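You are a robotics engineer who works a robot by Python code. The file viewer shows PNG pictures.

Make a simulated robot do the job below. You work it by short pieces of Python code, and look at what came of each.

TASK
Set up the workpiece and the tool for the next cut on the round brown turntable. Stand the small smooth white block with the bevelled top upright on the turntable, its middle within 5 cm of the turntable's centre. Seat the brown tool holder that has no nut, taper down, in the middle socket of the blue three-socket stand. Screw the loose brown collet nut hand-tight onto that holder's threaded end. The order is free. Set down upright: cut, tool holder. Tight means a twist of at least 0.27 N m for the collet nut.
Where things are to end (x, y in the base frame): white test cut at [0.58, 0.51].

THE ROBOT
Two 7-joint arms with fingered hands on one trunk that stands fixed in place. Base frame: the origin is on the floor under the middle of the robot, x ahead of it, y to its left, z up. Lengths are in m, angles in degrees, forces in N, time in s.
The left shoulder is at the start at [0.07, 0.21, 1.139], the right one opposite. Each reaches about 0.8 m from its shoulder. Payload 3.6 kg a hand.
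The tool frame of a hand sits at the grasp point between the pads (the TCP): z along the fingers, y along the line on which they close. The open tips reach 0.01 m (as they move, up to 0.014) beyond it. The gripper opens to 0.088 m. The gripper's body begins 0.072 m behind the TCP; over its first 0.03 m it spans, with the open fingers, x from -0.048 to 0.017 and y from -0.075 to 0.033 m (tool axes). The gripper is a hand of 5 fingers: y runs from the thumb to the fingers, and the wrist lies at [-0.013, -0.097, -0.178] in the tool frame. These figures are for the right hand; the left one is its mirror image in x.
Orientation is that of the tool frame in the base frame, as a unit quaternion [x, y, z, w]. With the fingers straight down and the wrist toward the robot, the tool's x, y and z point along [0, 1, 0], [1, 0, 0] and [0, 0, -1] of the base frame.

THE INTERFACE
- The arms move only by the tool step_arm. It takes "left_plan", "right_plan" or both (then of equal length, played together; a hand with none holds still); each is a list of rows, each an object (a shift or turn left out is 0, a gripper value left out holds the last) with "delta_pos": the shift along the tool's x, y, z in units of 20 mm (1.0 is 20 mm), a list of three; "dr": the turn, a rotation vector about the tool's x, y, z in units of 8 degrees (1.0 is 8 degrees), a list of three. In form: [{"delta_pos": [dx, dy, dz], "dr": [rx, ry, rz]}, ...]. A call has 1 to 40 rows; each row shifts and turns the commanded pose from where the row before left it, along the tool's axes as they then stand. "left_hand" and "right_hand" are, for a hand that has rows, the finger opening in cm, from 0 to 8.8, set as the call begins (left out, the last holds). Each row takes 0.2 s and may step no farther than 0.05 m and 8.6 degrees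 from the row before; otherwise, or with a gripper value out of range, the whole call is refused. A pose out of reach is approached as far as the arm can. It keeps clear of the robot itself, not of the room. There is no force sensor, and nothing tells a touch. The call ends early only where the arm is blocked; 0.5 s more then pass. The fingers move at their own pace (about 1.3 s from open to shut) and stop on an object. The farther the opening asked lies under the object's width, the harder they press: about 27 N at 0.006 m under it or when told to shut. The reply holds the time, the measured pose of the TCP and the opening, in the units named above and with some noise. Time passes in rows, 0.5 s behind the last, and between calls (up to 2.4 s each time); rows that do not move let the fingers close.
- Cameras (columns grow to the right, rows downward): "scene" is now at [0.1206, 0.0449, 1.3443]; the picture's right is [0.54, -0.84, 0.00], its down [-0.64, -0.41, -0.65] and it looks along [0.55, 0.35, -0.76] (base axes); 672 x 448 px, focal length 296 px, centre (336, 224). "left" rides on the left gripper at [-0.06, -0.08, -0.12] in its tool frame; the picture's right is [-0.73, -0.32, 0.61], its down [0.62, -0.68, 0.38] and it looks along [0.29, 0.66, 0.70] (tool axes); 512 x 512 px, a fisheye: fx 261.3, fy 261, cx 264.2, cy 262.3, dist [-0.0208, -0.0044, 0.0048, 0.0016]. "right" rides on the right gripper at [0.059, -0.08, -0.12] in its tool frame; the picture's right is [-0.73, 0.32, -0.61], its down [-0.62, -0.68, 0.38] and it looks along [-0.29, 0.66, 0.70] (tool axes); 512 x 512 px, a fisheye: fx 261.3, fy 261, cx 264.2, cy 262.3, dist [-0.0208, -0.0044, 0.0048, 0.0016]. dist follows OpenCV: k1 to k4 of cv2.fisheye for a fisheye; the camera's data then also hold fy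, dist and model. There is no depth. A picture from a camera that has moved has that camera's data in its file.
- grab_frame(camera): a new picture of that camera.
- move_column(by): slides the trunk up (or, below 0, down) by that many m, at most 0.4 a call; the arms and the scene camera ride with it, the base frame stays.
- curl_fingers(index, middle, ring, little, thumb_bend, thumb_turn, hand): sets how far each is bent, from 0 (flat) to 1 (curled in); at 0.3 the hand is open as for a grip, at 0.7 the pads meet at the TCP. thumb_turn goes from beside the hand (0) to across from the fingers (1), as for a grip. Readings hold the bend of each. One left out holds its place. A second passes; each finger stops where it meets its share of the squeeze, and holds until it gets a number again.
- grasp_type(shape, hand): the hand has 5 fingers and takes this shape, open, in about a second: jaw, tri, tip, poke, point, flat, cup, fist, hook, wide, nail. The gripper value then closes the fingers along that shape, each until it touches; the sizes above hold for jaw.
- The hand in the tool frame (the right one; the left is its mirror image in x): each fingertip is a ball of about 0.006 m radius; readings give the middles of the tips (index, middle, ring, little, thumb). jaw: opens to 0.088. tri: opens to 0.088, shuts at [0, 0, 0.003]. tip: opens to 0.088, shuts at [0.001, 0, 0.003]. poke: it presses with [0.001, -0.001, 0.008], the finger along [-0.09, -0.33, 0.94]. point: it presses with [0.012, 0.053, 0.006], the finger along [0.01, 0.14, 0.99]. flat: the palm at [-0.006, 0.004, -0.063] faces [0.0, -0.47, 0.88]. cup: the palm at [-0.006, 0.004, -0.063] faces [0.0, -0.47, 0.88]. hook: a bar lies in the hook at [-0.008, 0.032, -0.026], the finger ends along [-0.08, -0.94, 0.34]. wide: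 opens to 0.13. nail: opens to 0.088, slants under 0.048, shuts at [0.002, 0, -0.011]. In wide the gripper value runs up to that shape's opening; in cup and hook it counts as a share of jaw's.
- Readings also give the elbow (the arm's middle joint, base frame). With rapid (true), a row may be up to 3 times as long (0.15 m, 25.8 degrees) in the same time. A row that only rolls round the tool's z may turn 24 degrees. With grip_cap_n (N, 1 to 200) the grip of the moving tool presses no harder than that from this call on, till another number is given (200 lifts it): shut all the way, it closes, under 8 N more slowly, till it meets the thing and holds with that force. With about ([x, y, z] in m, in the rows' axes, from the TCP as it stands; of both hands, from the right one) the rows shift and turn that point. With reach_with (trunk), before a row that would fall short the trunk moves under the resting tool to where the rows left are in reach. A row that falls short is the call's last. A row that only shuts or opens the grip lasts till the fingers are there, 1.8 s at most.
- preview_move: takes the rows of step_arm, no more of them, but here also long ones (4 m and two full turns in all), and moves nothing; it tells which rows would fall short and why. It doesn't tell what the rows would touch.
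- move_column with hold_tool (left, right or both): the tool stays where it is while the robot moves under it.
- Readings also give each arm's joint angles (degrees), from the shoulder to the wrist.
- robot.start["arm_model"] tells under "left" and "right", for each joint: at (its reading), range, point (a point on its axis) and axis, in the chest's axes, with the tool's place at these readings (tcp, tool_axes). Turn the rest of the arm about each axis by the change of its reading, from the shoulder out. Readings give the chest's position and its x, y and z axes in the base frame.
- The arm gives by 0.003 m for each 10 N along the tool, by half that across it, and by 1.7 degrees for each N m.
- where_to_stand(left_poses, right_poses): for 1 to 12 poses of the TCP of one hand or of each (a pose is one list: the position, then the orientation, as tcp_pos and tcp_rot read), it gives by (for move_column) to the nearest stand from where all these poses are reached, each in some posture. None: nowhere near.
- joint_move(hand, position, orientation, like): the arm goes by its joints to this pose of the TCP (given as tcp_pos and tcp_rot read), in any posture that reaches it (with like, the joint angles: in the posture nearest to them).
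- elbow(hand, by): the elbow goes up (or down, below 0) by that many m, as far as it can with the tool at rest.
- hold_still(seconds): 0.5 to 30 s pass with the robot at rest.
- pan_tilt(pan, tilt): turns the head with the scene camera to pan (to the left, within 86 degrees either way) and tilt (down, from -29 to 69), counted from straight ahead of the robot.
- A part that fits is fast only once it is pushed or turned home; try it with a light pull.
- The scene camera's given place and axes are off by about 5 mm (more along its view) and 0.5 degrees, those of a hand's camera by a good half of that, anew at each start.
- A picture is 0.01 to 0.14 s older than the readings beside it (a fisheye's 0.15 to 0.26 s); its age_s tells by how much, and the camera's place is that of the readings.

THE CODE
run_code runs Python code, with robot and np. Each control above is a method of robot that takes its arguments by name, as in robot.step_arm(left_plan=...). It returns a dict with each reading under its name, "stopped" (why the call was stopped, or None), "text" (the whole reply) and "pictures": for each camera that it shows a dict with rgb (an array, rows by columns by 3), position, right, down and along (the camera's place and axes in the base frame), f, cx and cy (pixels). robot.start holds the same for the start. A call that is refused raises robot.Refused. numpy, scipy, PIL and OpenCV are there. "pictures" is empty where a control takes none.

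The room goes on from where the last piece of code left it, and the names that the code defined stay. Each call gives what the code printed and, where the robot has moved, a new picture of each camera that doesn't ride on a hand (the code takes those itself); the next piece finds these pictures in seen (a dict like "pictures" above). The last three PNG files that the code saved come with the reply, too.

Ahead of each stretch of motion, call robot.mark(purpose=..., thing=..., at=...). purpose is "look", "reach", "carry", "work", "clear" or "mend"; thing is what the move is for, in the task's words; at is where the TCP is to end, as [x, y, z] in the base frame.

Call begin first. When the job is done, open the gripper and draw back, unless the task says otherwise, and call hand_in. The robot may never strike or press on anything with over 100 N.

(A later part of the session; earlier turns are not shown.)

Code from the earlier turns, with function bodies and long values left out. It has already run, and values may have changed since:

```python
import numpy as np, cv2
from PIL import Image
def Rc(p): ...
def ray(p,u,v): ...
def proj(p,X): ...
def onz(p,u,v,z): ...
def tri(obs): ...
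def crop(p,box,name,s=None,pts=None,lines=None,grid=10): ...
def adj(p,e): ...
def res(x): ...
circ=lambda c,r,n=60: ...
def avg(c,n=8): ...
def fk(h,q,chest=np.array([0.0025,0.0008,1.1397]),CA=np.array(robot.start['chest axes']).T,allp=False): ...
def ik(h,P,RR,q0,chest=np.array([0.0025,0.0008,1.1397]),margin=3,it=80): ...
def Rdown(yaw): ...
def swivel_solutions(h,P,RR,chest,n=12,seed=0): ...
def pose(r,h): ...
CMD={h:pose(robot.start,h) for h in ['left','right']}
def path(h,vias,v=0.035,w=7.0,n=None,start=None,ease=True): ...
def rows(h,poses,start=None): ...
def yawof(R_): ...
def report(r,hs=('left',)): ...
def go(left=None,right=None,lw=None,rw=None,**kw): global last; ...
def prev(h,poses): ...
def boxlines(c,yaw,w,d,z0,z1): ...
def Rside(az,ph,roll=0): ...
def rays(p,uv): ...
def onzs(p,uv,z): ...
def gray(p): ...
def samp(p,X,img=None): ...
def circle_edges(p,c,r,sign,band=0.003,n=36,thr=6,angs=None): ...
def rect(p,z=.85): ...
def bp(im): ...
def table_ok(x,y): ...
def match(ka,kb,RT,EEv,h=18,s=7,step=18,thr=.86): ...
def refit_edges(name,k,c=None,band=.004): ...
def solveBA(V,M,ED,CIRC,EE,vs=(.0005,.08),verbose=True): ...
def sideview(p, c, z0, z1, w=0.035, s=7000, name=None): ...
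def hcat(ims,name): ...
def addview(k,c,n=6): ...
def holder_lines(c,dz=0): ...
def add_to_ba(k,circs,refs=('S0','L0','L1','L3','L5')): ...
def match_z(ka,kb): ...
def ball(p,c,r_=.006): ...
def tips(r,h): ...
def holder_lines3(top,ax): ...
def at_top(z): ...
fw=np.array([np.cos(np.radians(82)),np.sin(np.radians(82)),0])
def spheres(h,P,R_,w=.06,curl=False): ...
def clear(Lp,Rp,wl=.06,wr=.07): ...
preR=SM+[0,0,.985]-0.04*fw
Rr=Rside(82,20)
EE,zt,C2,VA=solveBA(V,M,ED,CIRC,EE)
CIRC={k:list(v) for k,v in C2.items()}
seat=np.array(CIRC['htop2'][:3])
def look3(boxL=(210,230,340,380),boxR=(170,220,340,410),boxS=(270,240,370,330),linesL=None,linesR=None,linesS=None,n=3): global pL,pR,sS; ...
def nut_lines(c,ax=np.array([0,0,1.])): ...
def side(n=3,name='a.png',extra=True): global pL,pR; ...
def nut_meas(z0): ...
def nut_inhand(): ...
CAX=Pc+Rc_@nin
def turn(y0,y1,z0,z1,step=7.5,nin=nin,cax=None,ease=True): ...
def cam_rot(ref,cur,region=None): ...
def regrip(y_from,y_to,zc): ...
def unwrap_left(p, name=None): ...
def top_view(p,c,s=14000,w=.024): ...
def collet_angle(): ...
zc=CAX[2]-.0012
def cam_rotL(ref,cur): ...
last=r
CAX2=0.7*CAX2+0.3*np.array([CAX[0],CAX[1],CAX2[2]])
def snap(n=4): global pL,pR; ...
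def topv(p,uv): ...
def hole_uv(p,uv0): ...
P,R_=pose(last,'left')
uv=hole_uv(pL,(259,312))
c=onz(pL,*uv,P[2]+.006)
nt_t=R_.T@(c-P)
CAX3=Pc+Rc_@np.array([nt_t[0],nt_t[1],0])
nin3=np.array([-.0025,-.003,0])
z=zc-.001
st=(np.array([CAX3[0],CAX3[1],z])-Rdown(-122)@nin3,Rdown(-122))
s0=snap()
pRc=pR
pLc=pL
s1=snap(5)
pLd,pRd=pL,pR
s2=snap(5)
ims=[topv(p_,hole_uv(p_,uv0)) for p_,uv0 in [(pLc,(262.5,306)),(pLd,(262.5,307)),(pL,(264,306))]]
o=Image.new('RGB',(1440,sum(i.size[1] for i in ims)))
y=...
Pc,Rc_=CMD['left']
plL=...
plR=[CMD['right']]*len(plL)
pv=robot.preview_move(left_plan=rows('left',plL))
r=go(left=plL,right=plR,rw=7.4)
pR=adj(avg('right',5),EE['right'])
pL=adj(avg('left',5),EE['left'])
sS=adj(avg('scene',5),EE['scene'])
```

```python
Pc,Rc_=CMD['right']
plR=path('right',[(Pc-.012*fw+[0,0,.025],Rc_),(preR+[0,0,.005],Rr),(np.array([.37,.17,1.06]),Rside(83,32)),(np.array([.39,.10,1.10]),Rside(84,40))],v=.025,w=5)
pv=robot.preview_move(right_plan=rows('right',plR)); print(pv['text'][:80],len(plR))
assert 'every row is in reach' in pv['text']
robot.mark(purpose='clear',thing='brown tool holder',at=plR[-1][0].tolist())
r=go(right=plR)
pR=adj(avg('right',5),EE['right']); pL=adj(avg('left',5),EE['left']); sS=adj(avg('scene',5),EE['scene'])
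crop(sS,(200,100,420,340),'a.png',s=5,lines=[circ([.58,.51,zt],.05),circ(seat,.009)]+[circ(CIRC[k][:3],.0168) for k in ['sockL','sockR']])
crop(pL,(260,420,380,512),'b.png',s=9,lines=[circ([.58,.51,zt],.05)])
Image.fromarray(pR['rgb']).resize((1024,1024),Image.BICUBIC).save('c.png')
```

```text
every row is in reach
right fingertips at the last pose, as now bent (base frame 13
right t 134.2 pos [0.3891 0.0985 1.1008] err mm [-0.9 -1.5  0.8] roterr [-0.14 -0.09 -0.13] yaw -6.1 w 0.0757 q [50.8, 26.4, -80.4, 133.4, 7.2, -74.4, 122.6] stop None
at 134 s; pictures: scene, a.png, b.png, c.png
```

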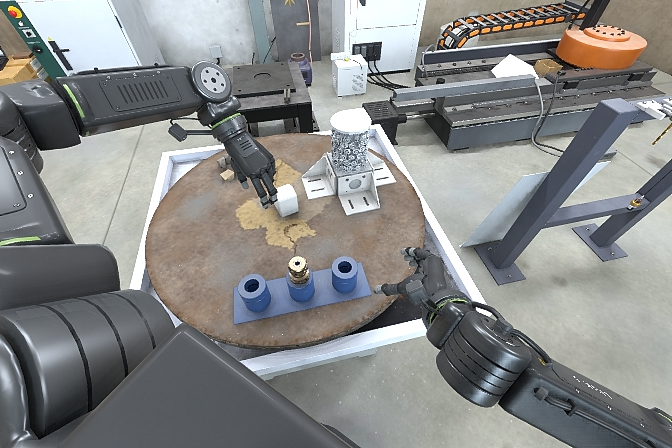

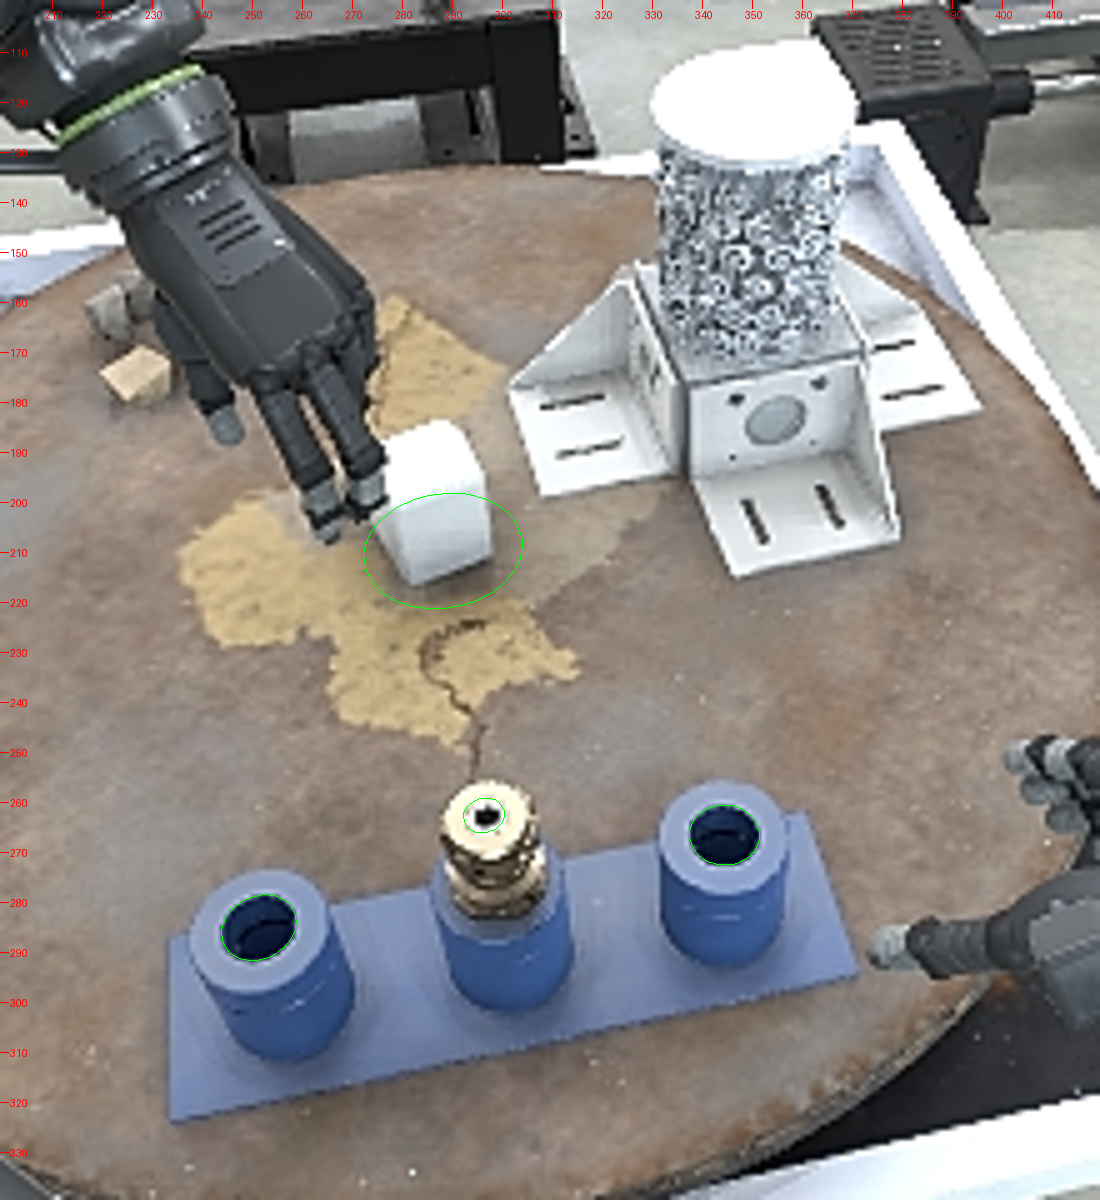

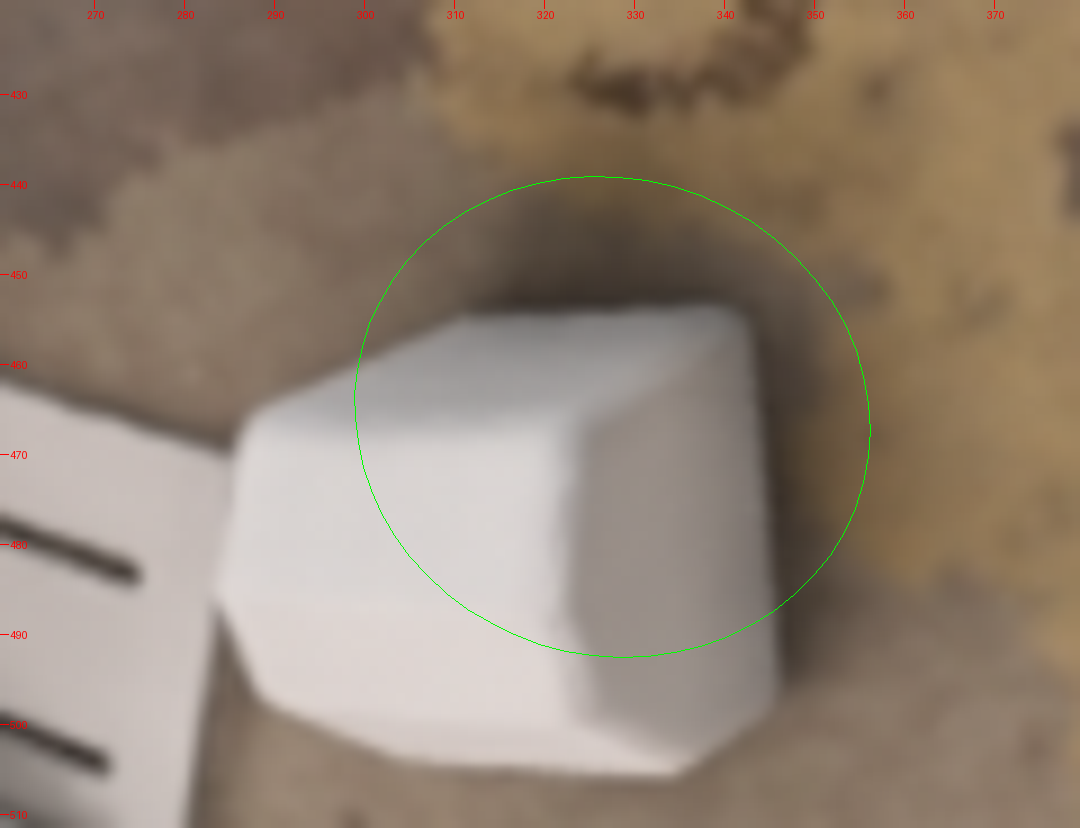

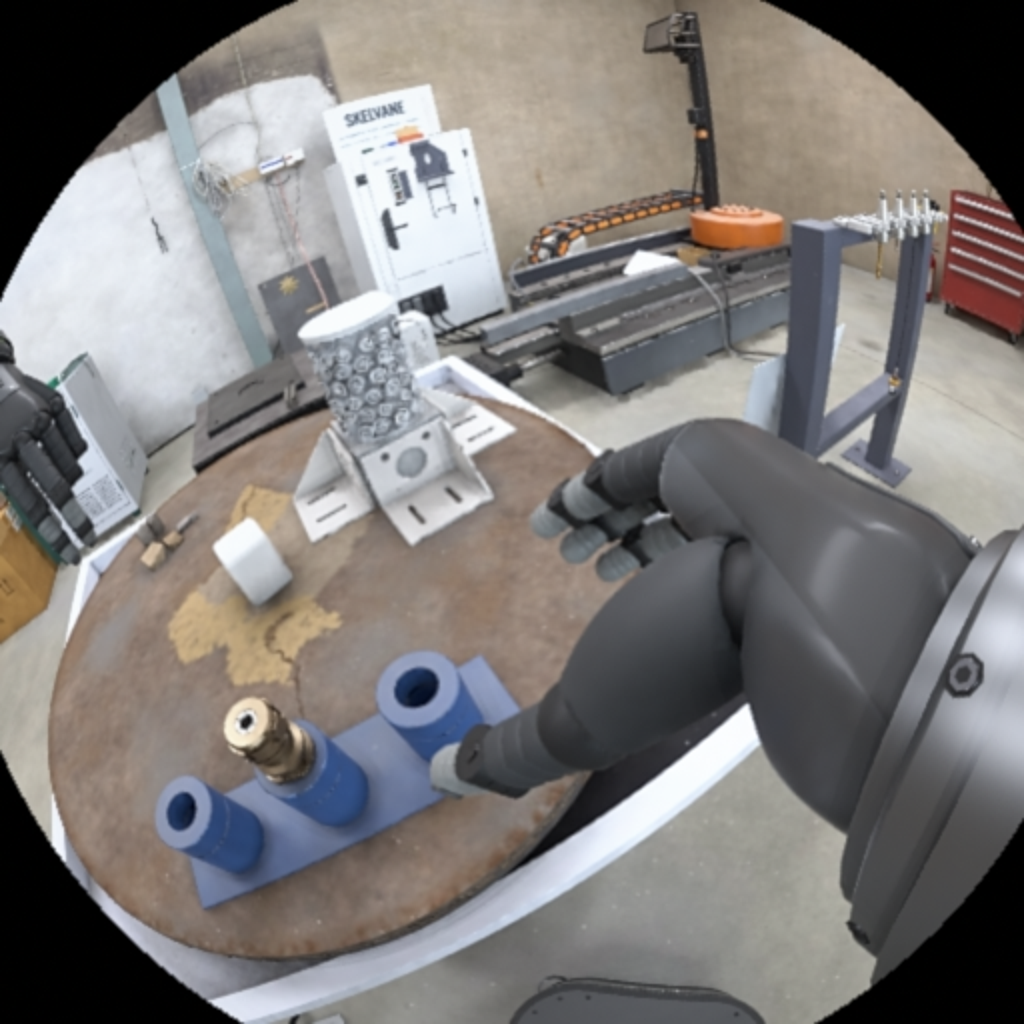

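```python
print('side face',[onz(pL,u,v,zt).round(4) for u,v in [(342.5,453.5),(346.5,498),(311,454.5)]])
A_=onz(pL,342.5,453.5,zt); B_=onz(pL,346.5,498,zt); Cc=onz(pL,311,454.5,zt)
dl=(B_-A_)/np.linalg.norm(B_-A_); nrm=np.array([dl[1],-dl[0],0])
print('len',np.linalg.norm(B_-A_),'width',(Cc-A_)@nrm,'dir',np.degrees(np.arctan2(dl[1],dl[0])))
def onplane(p,u,v,O,n):
    d=ray(p,u,v); return p['position']+d*((O-p['position'])@n)/(d@n)
for uv in [(323,466),(322.5,487),(324,499.5),(335,505.5),(346.5,498)]:
    X=onplane(pL,*uv,A_,nrm); print(uv,round((X-A_)@dl,4),round(X[2]-zt,4))
def faceview(p,O,dl,s=6000):
    a=np.arange(-.02,.12,1/s); z=np.arange(.10,-.01,-1/s); A2,Z=np.meshgrid(a,z); X=O+A2[...,None]*dl+Z[...,None]*np.array([0,0,1.])
    return Image.fromarray(samp(p,X).clip(0,255).astype(np.uint8)).convert('RGB')
hcat([faceview(pL,A_,dl),faceview(VA['L12'],A_,dl)],'a.png')
hcat([crop(VA['L5'],(300,300,405,405),None,s=7),crop(VA['L12'],(140,385,235,475),None,s=8)],'b.png')
crop(pR,(95,250,160,315),'c.png',s=12)
print('middle',A_+dl*np.linalg.norm(B_-A_)/2+nrm*.0285)
```

```text
side face [array([0.5433, 0.5048, 0.8411]), array([0.5829, 0.5777, 0.8411]), array([0.5908, 0.4772, 0.8411])]
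len 0.08299777845635804 width 0.0548957447880032 dir 61.511607317652604
(323, 466) 0.0001 0.0697
(322.5, 487) 0.0307 0.0767
(324, 499.5) 0.0515 0.0756
(335, 505.5) 0.0767 0.0437
(346.5, 498) 0.083 0.0
middle [0.5881 0.5277 0.8411]
at 134 s; pictures: a.png, b.png, c.png
```

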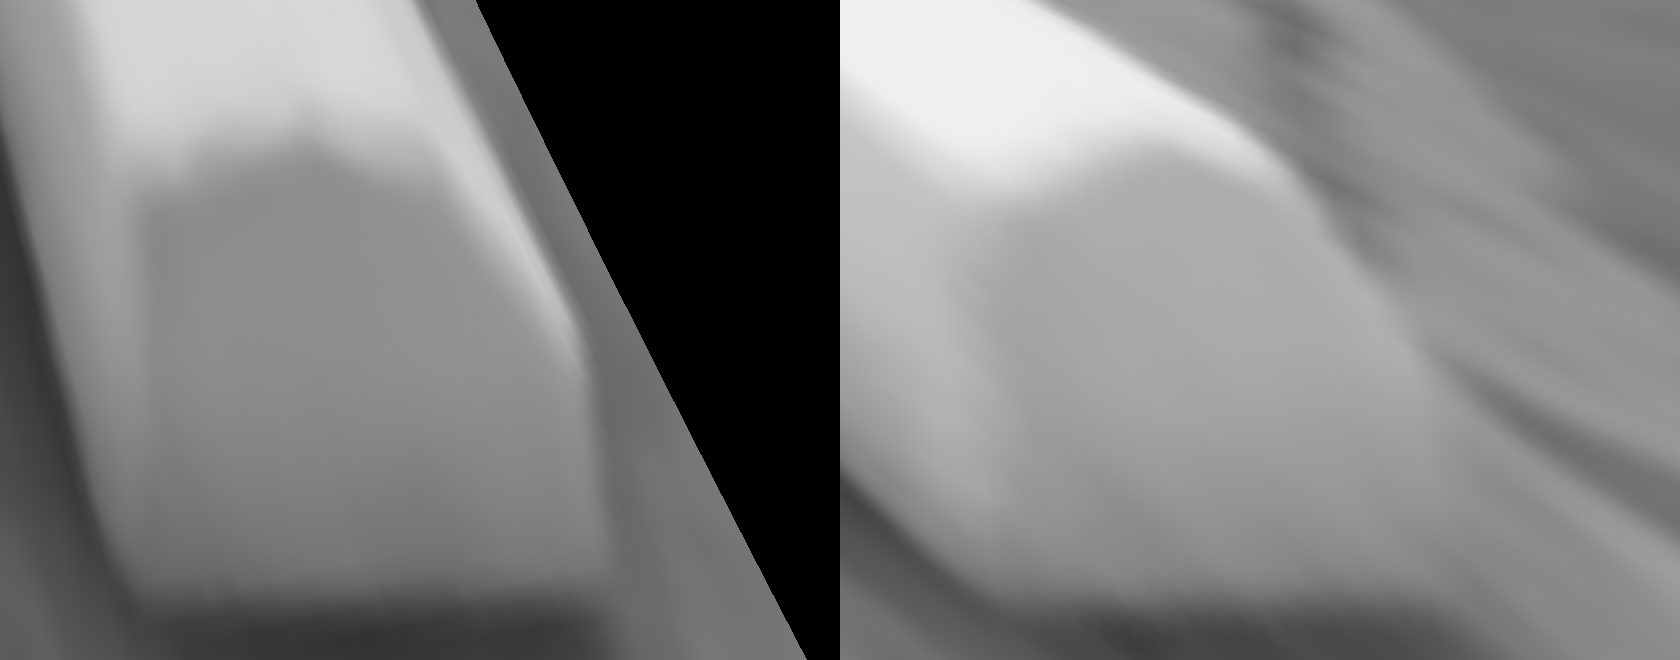

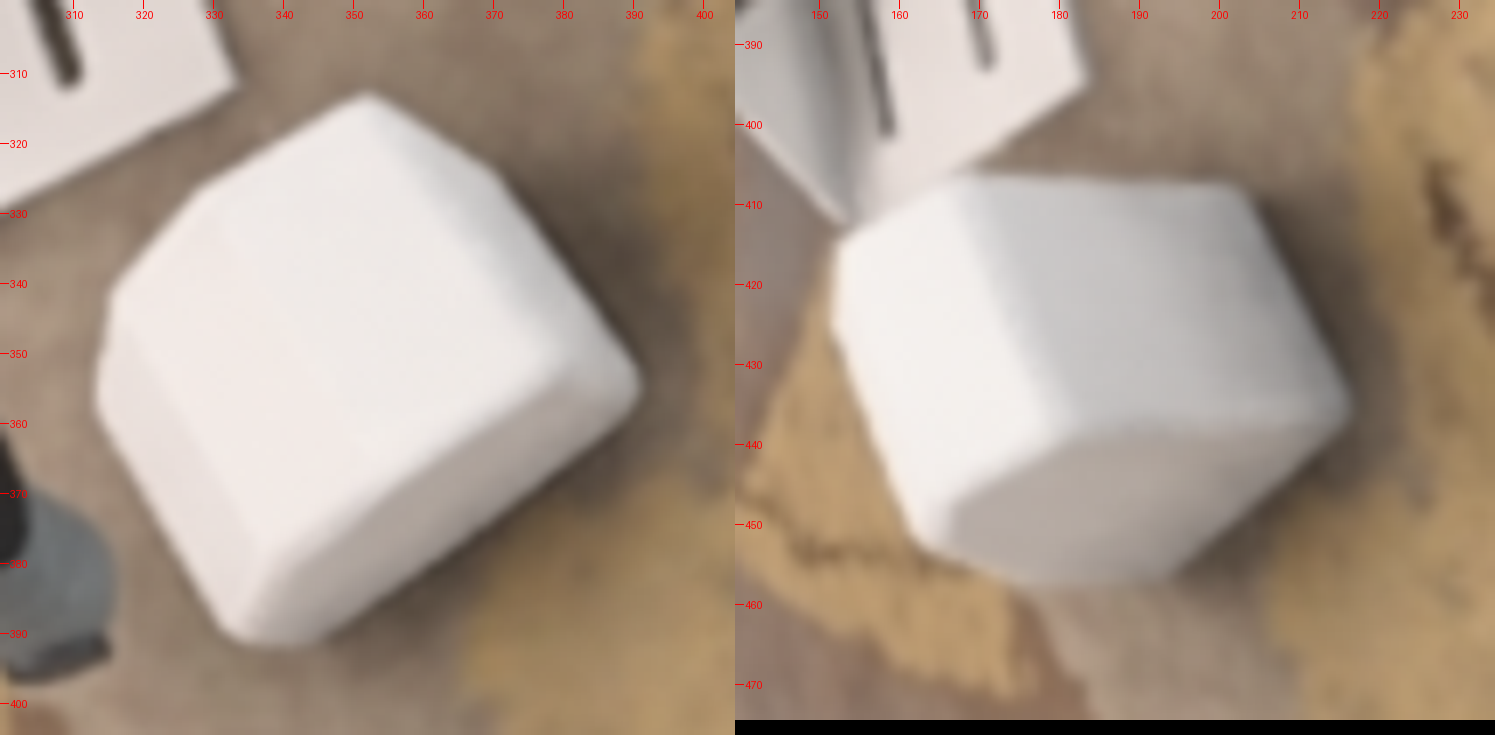

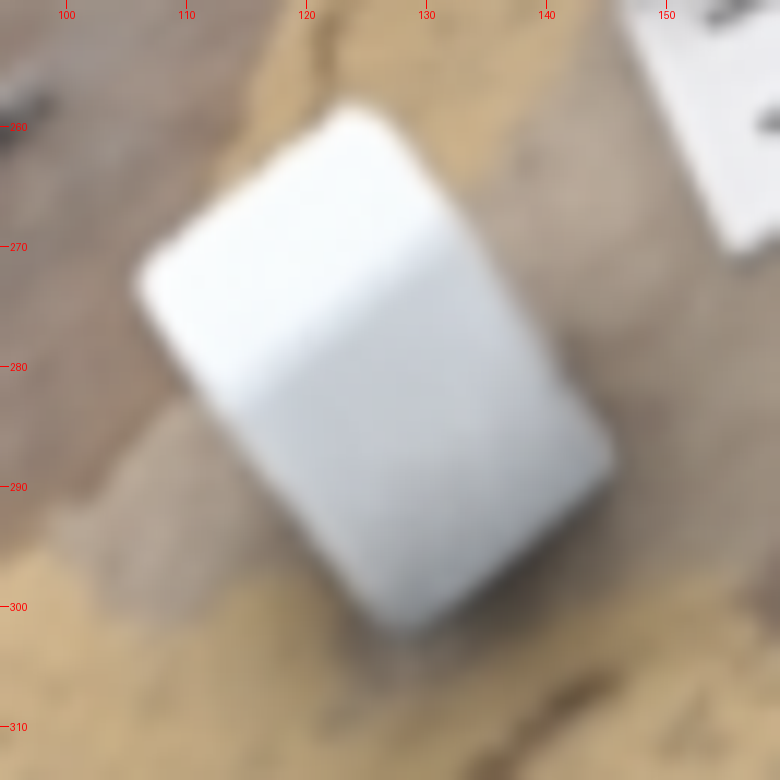

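Request:
hand_in()

```text
Handed in.
```

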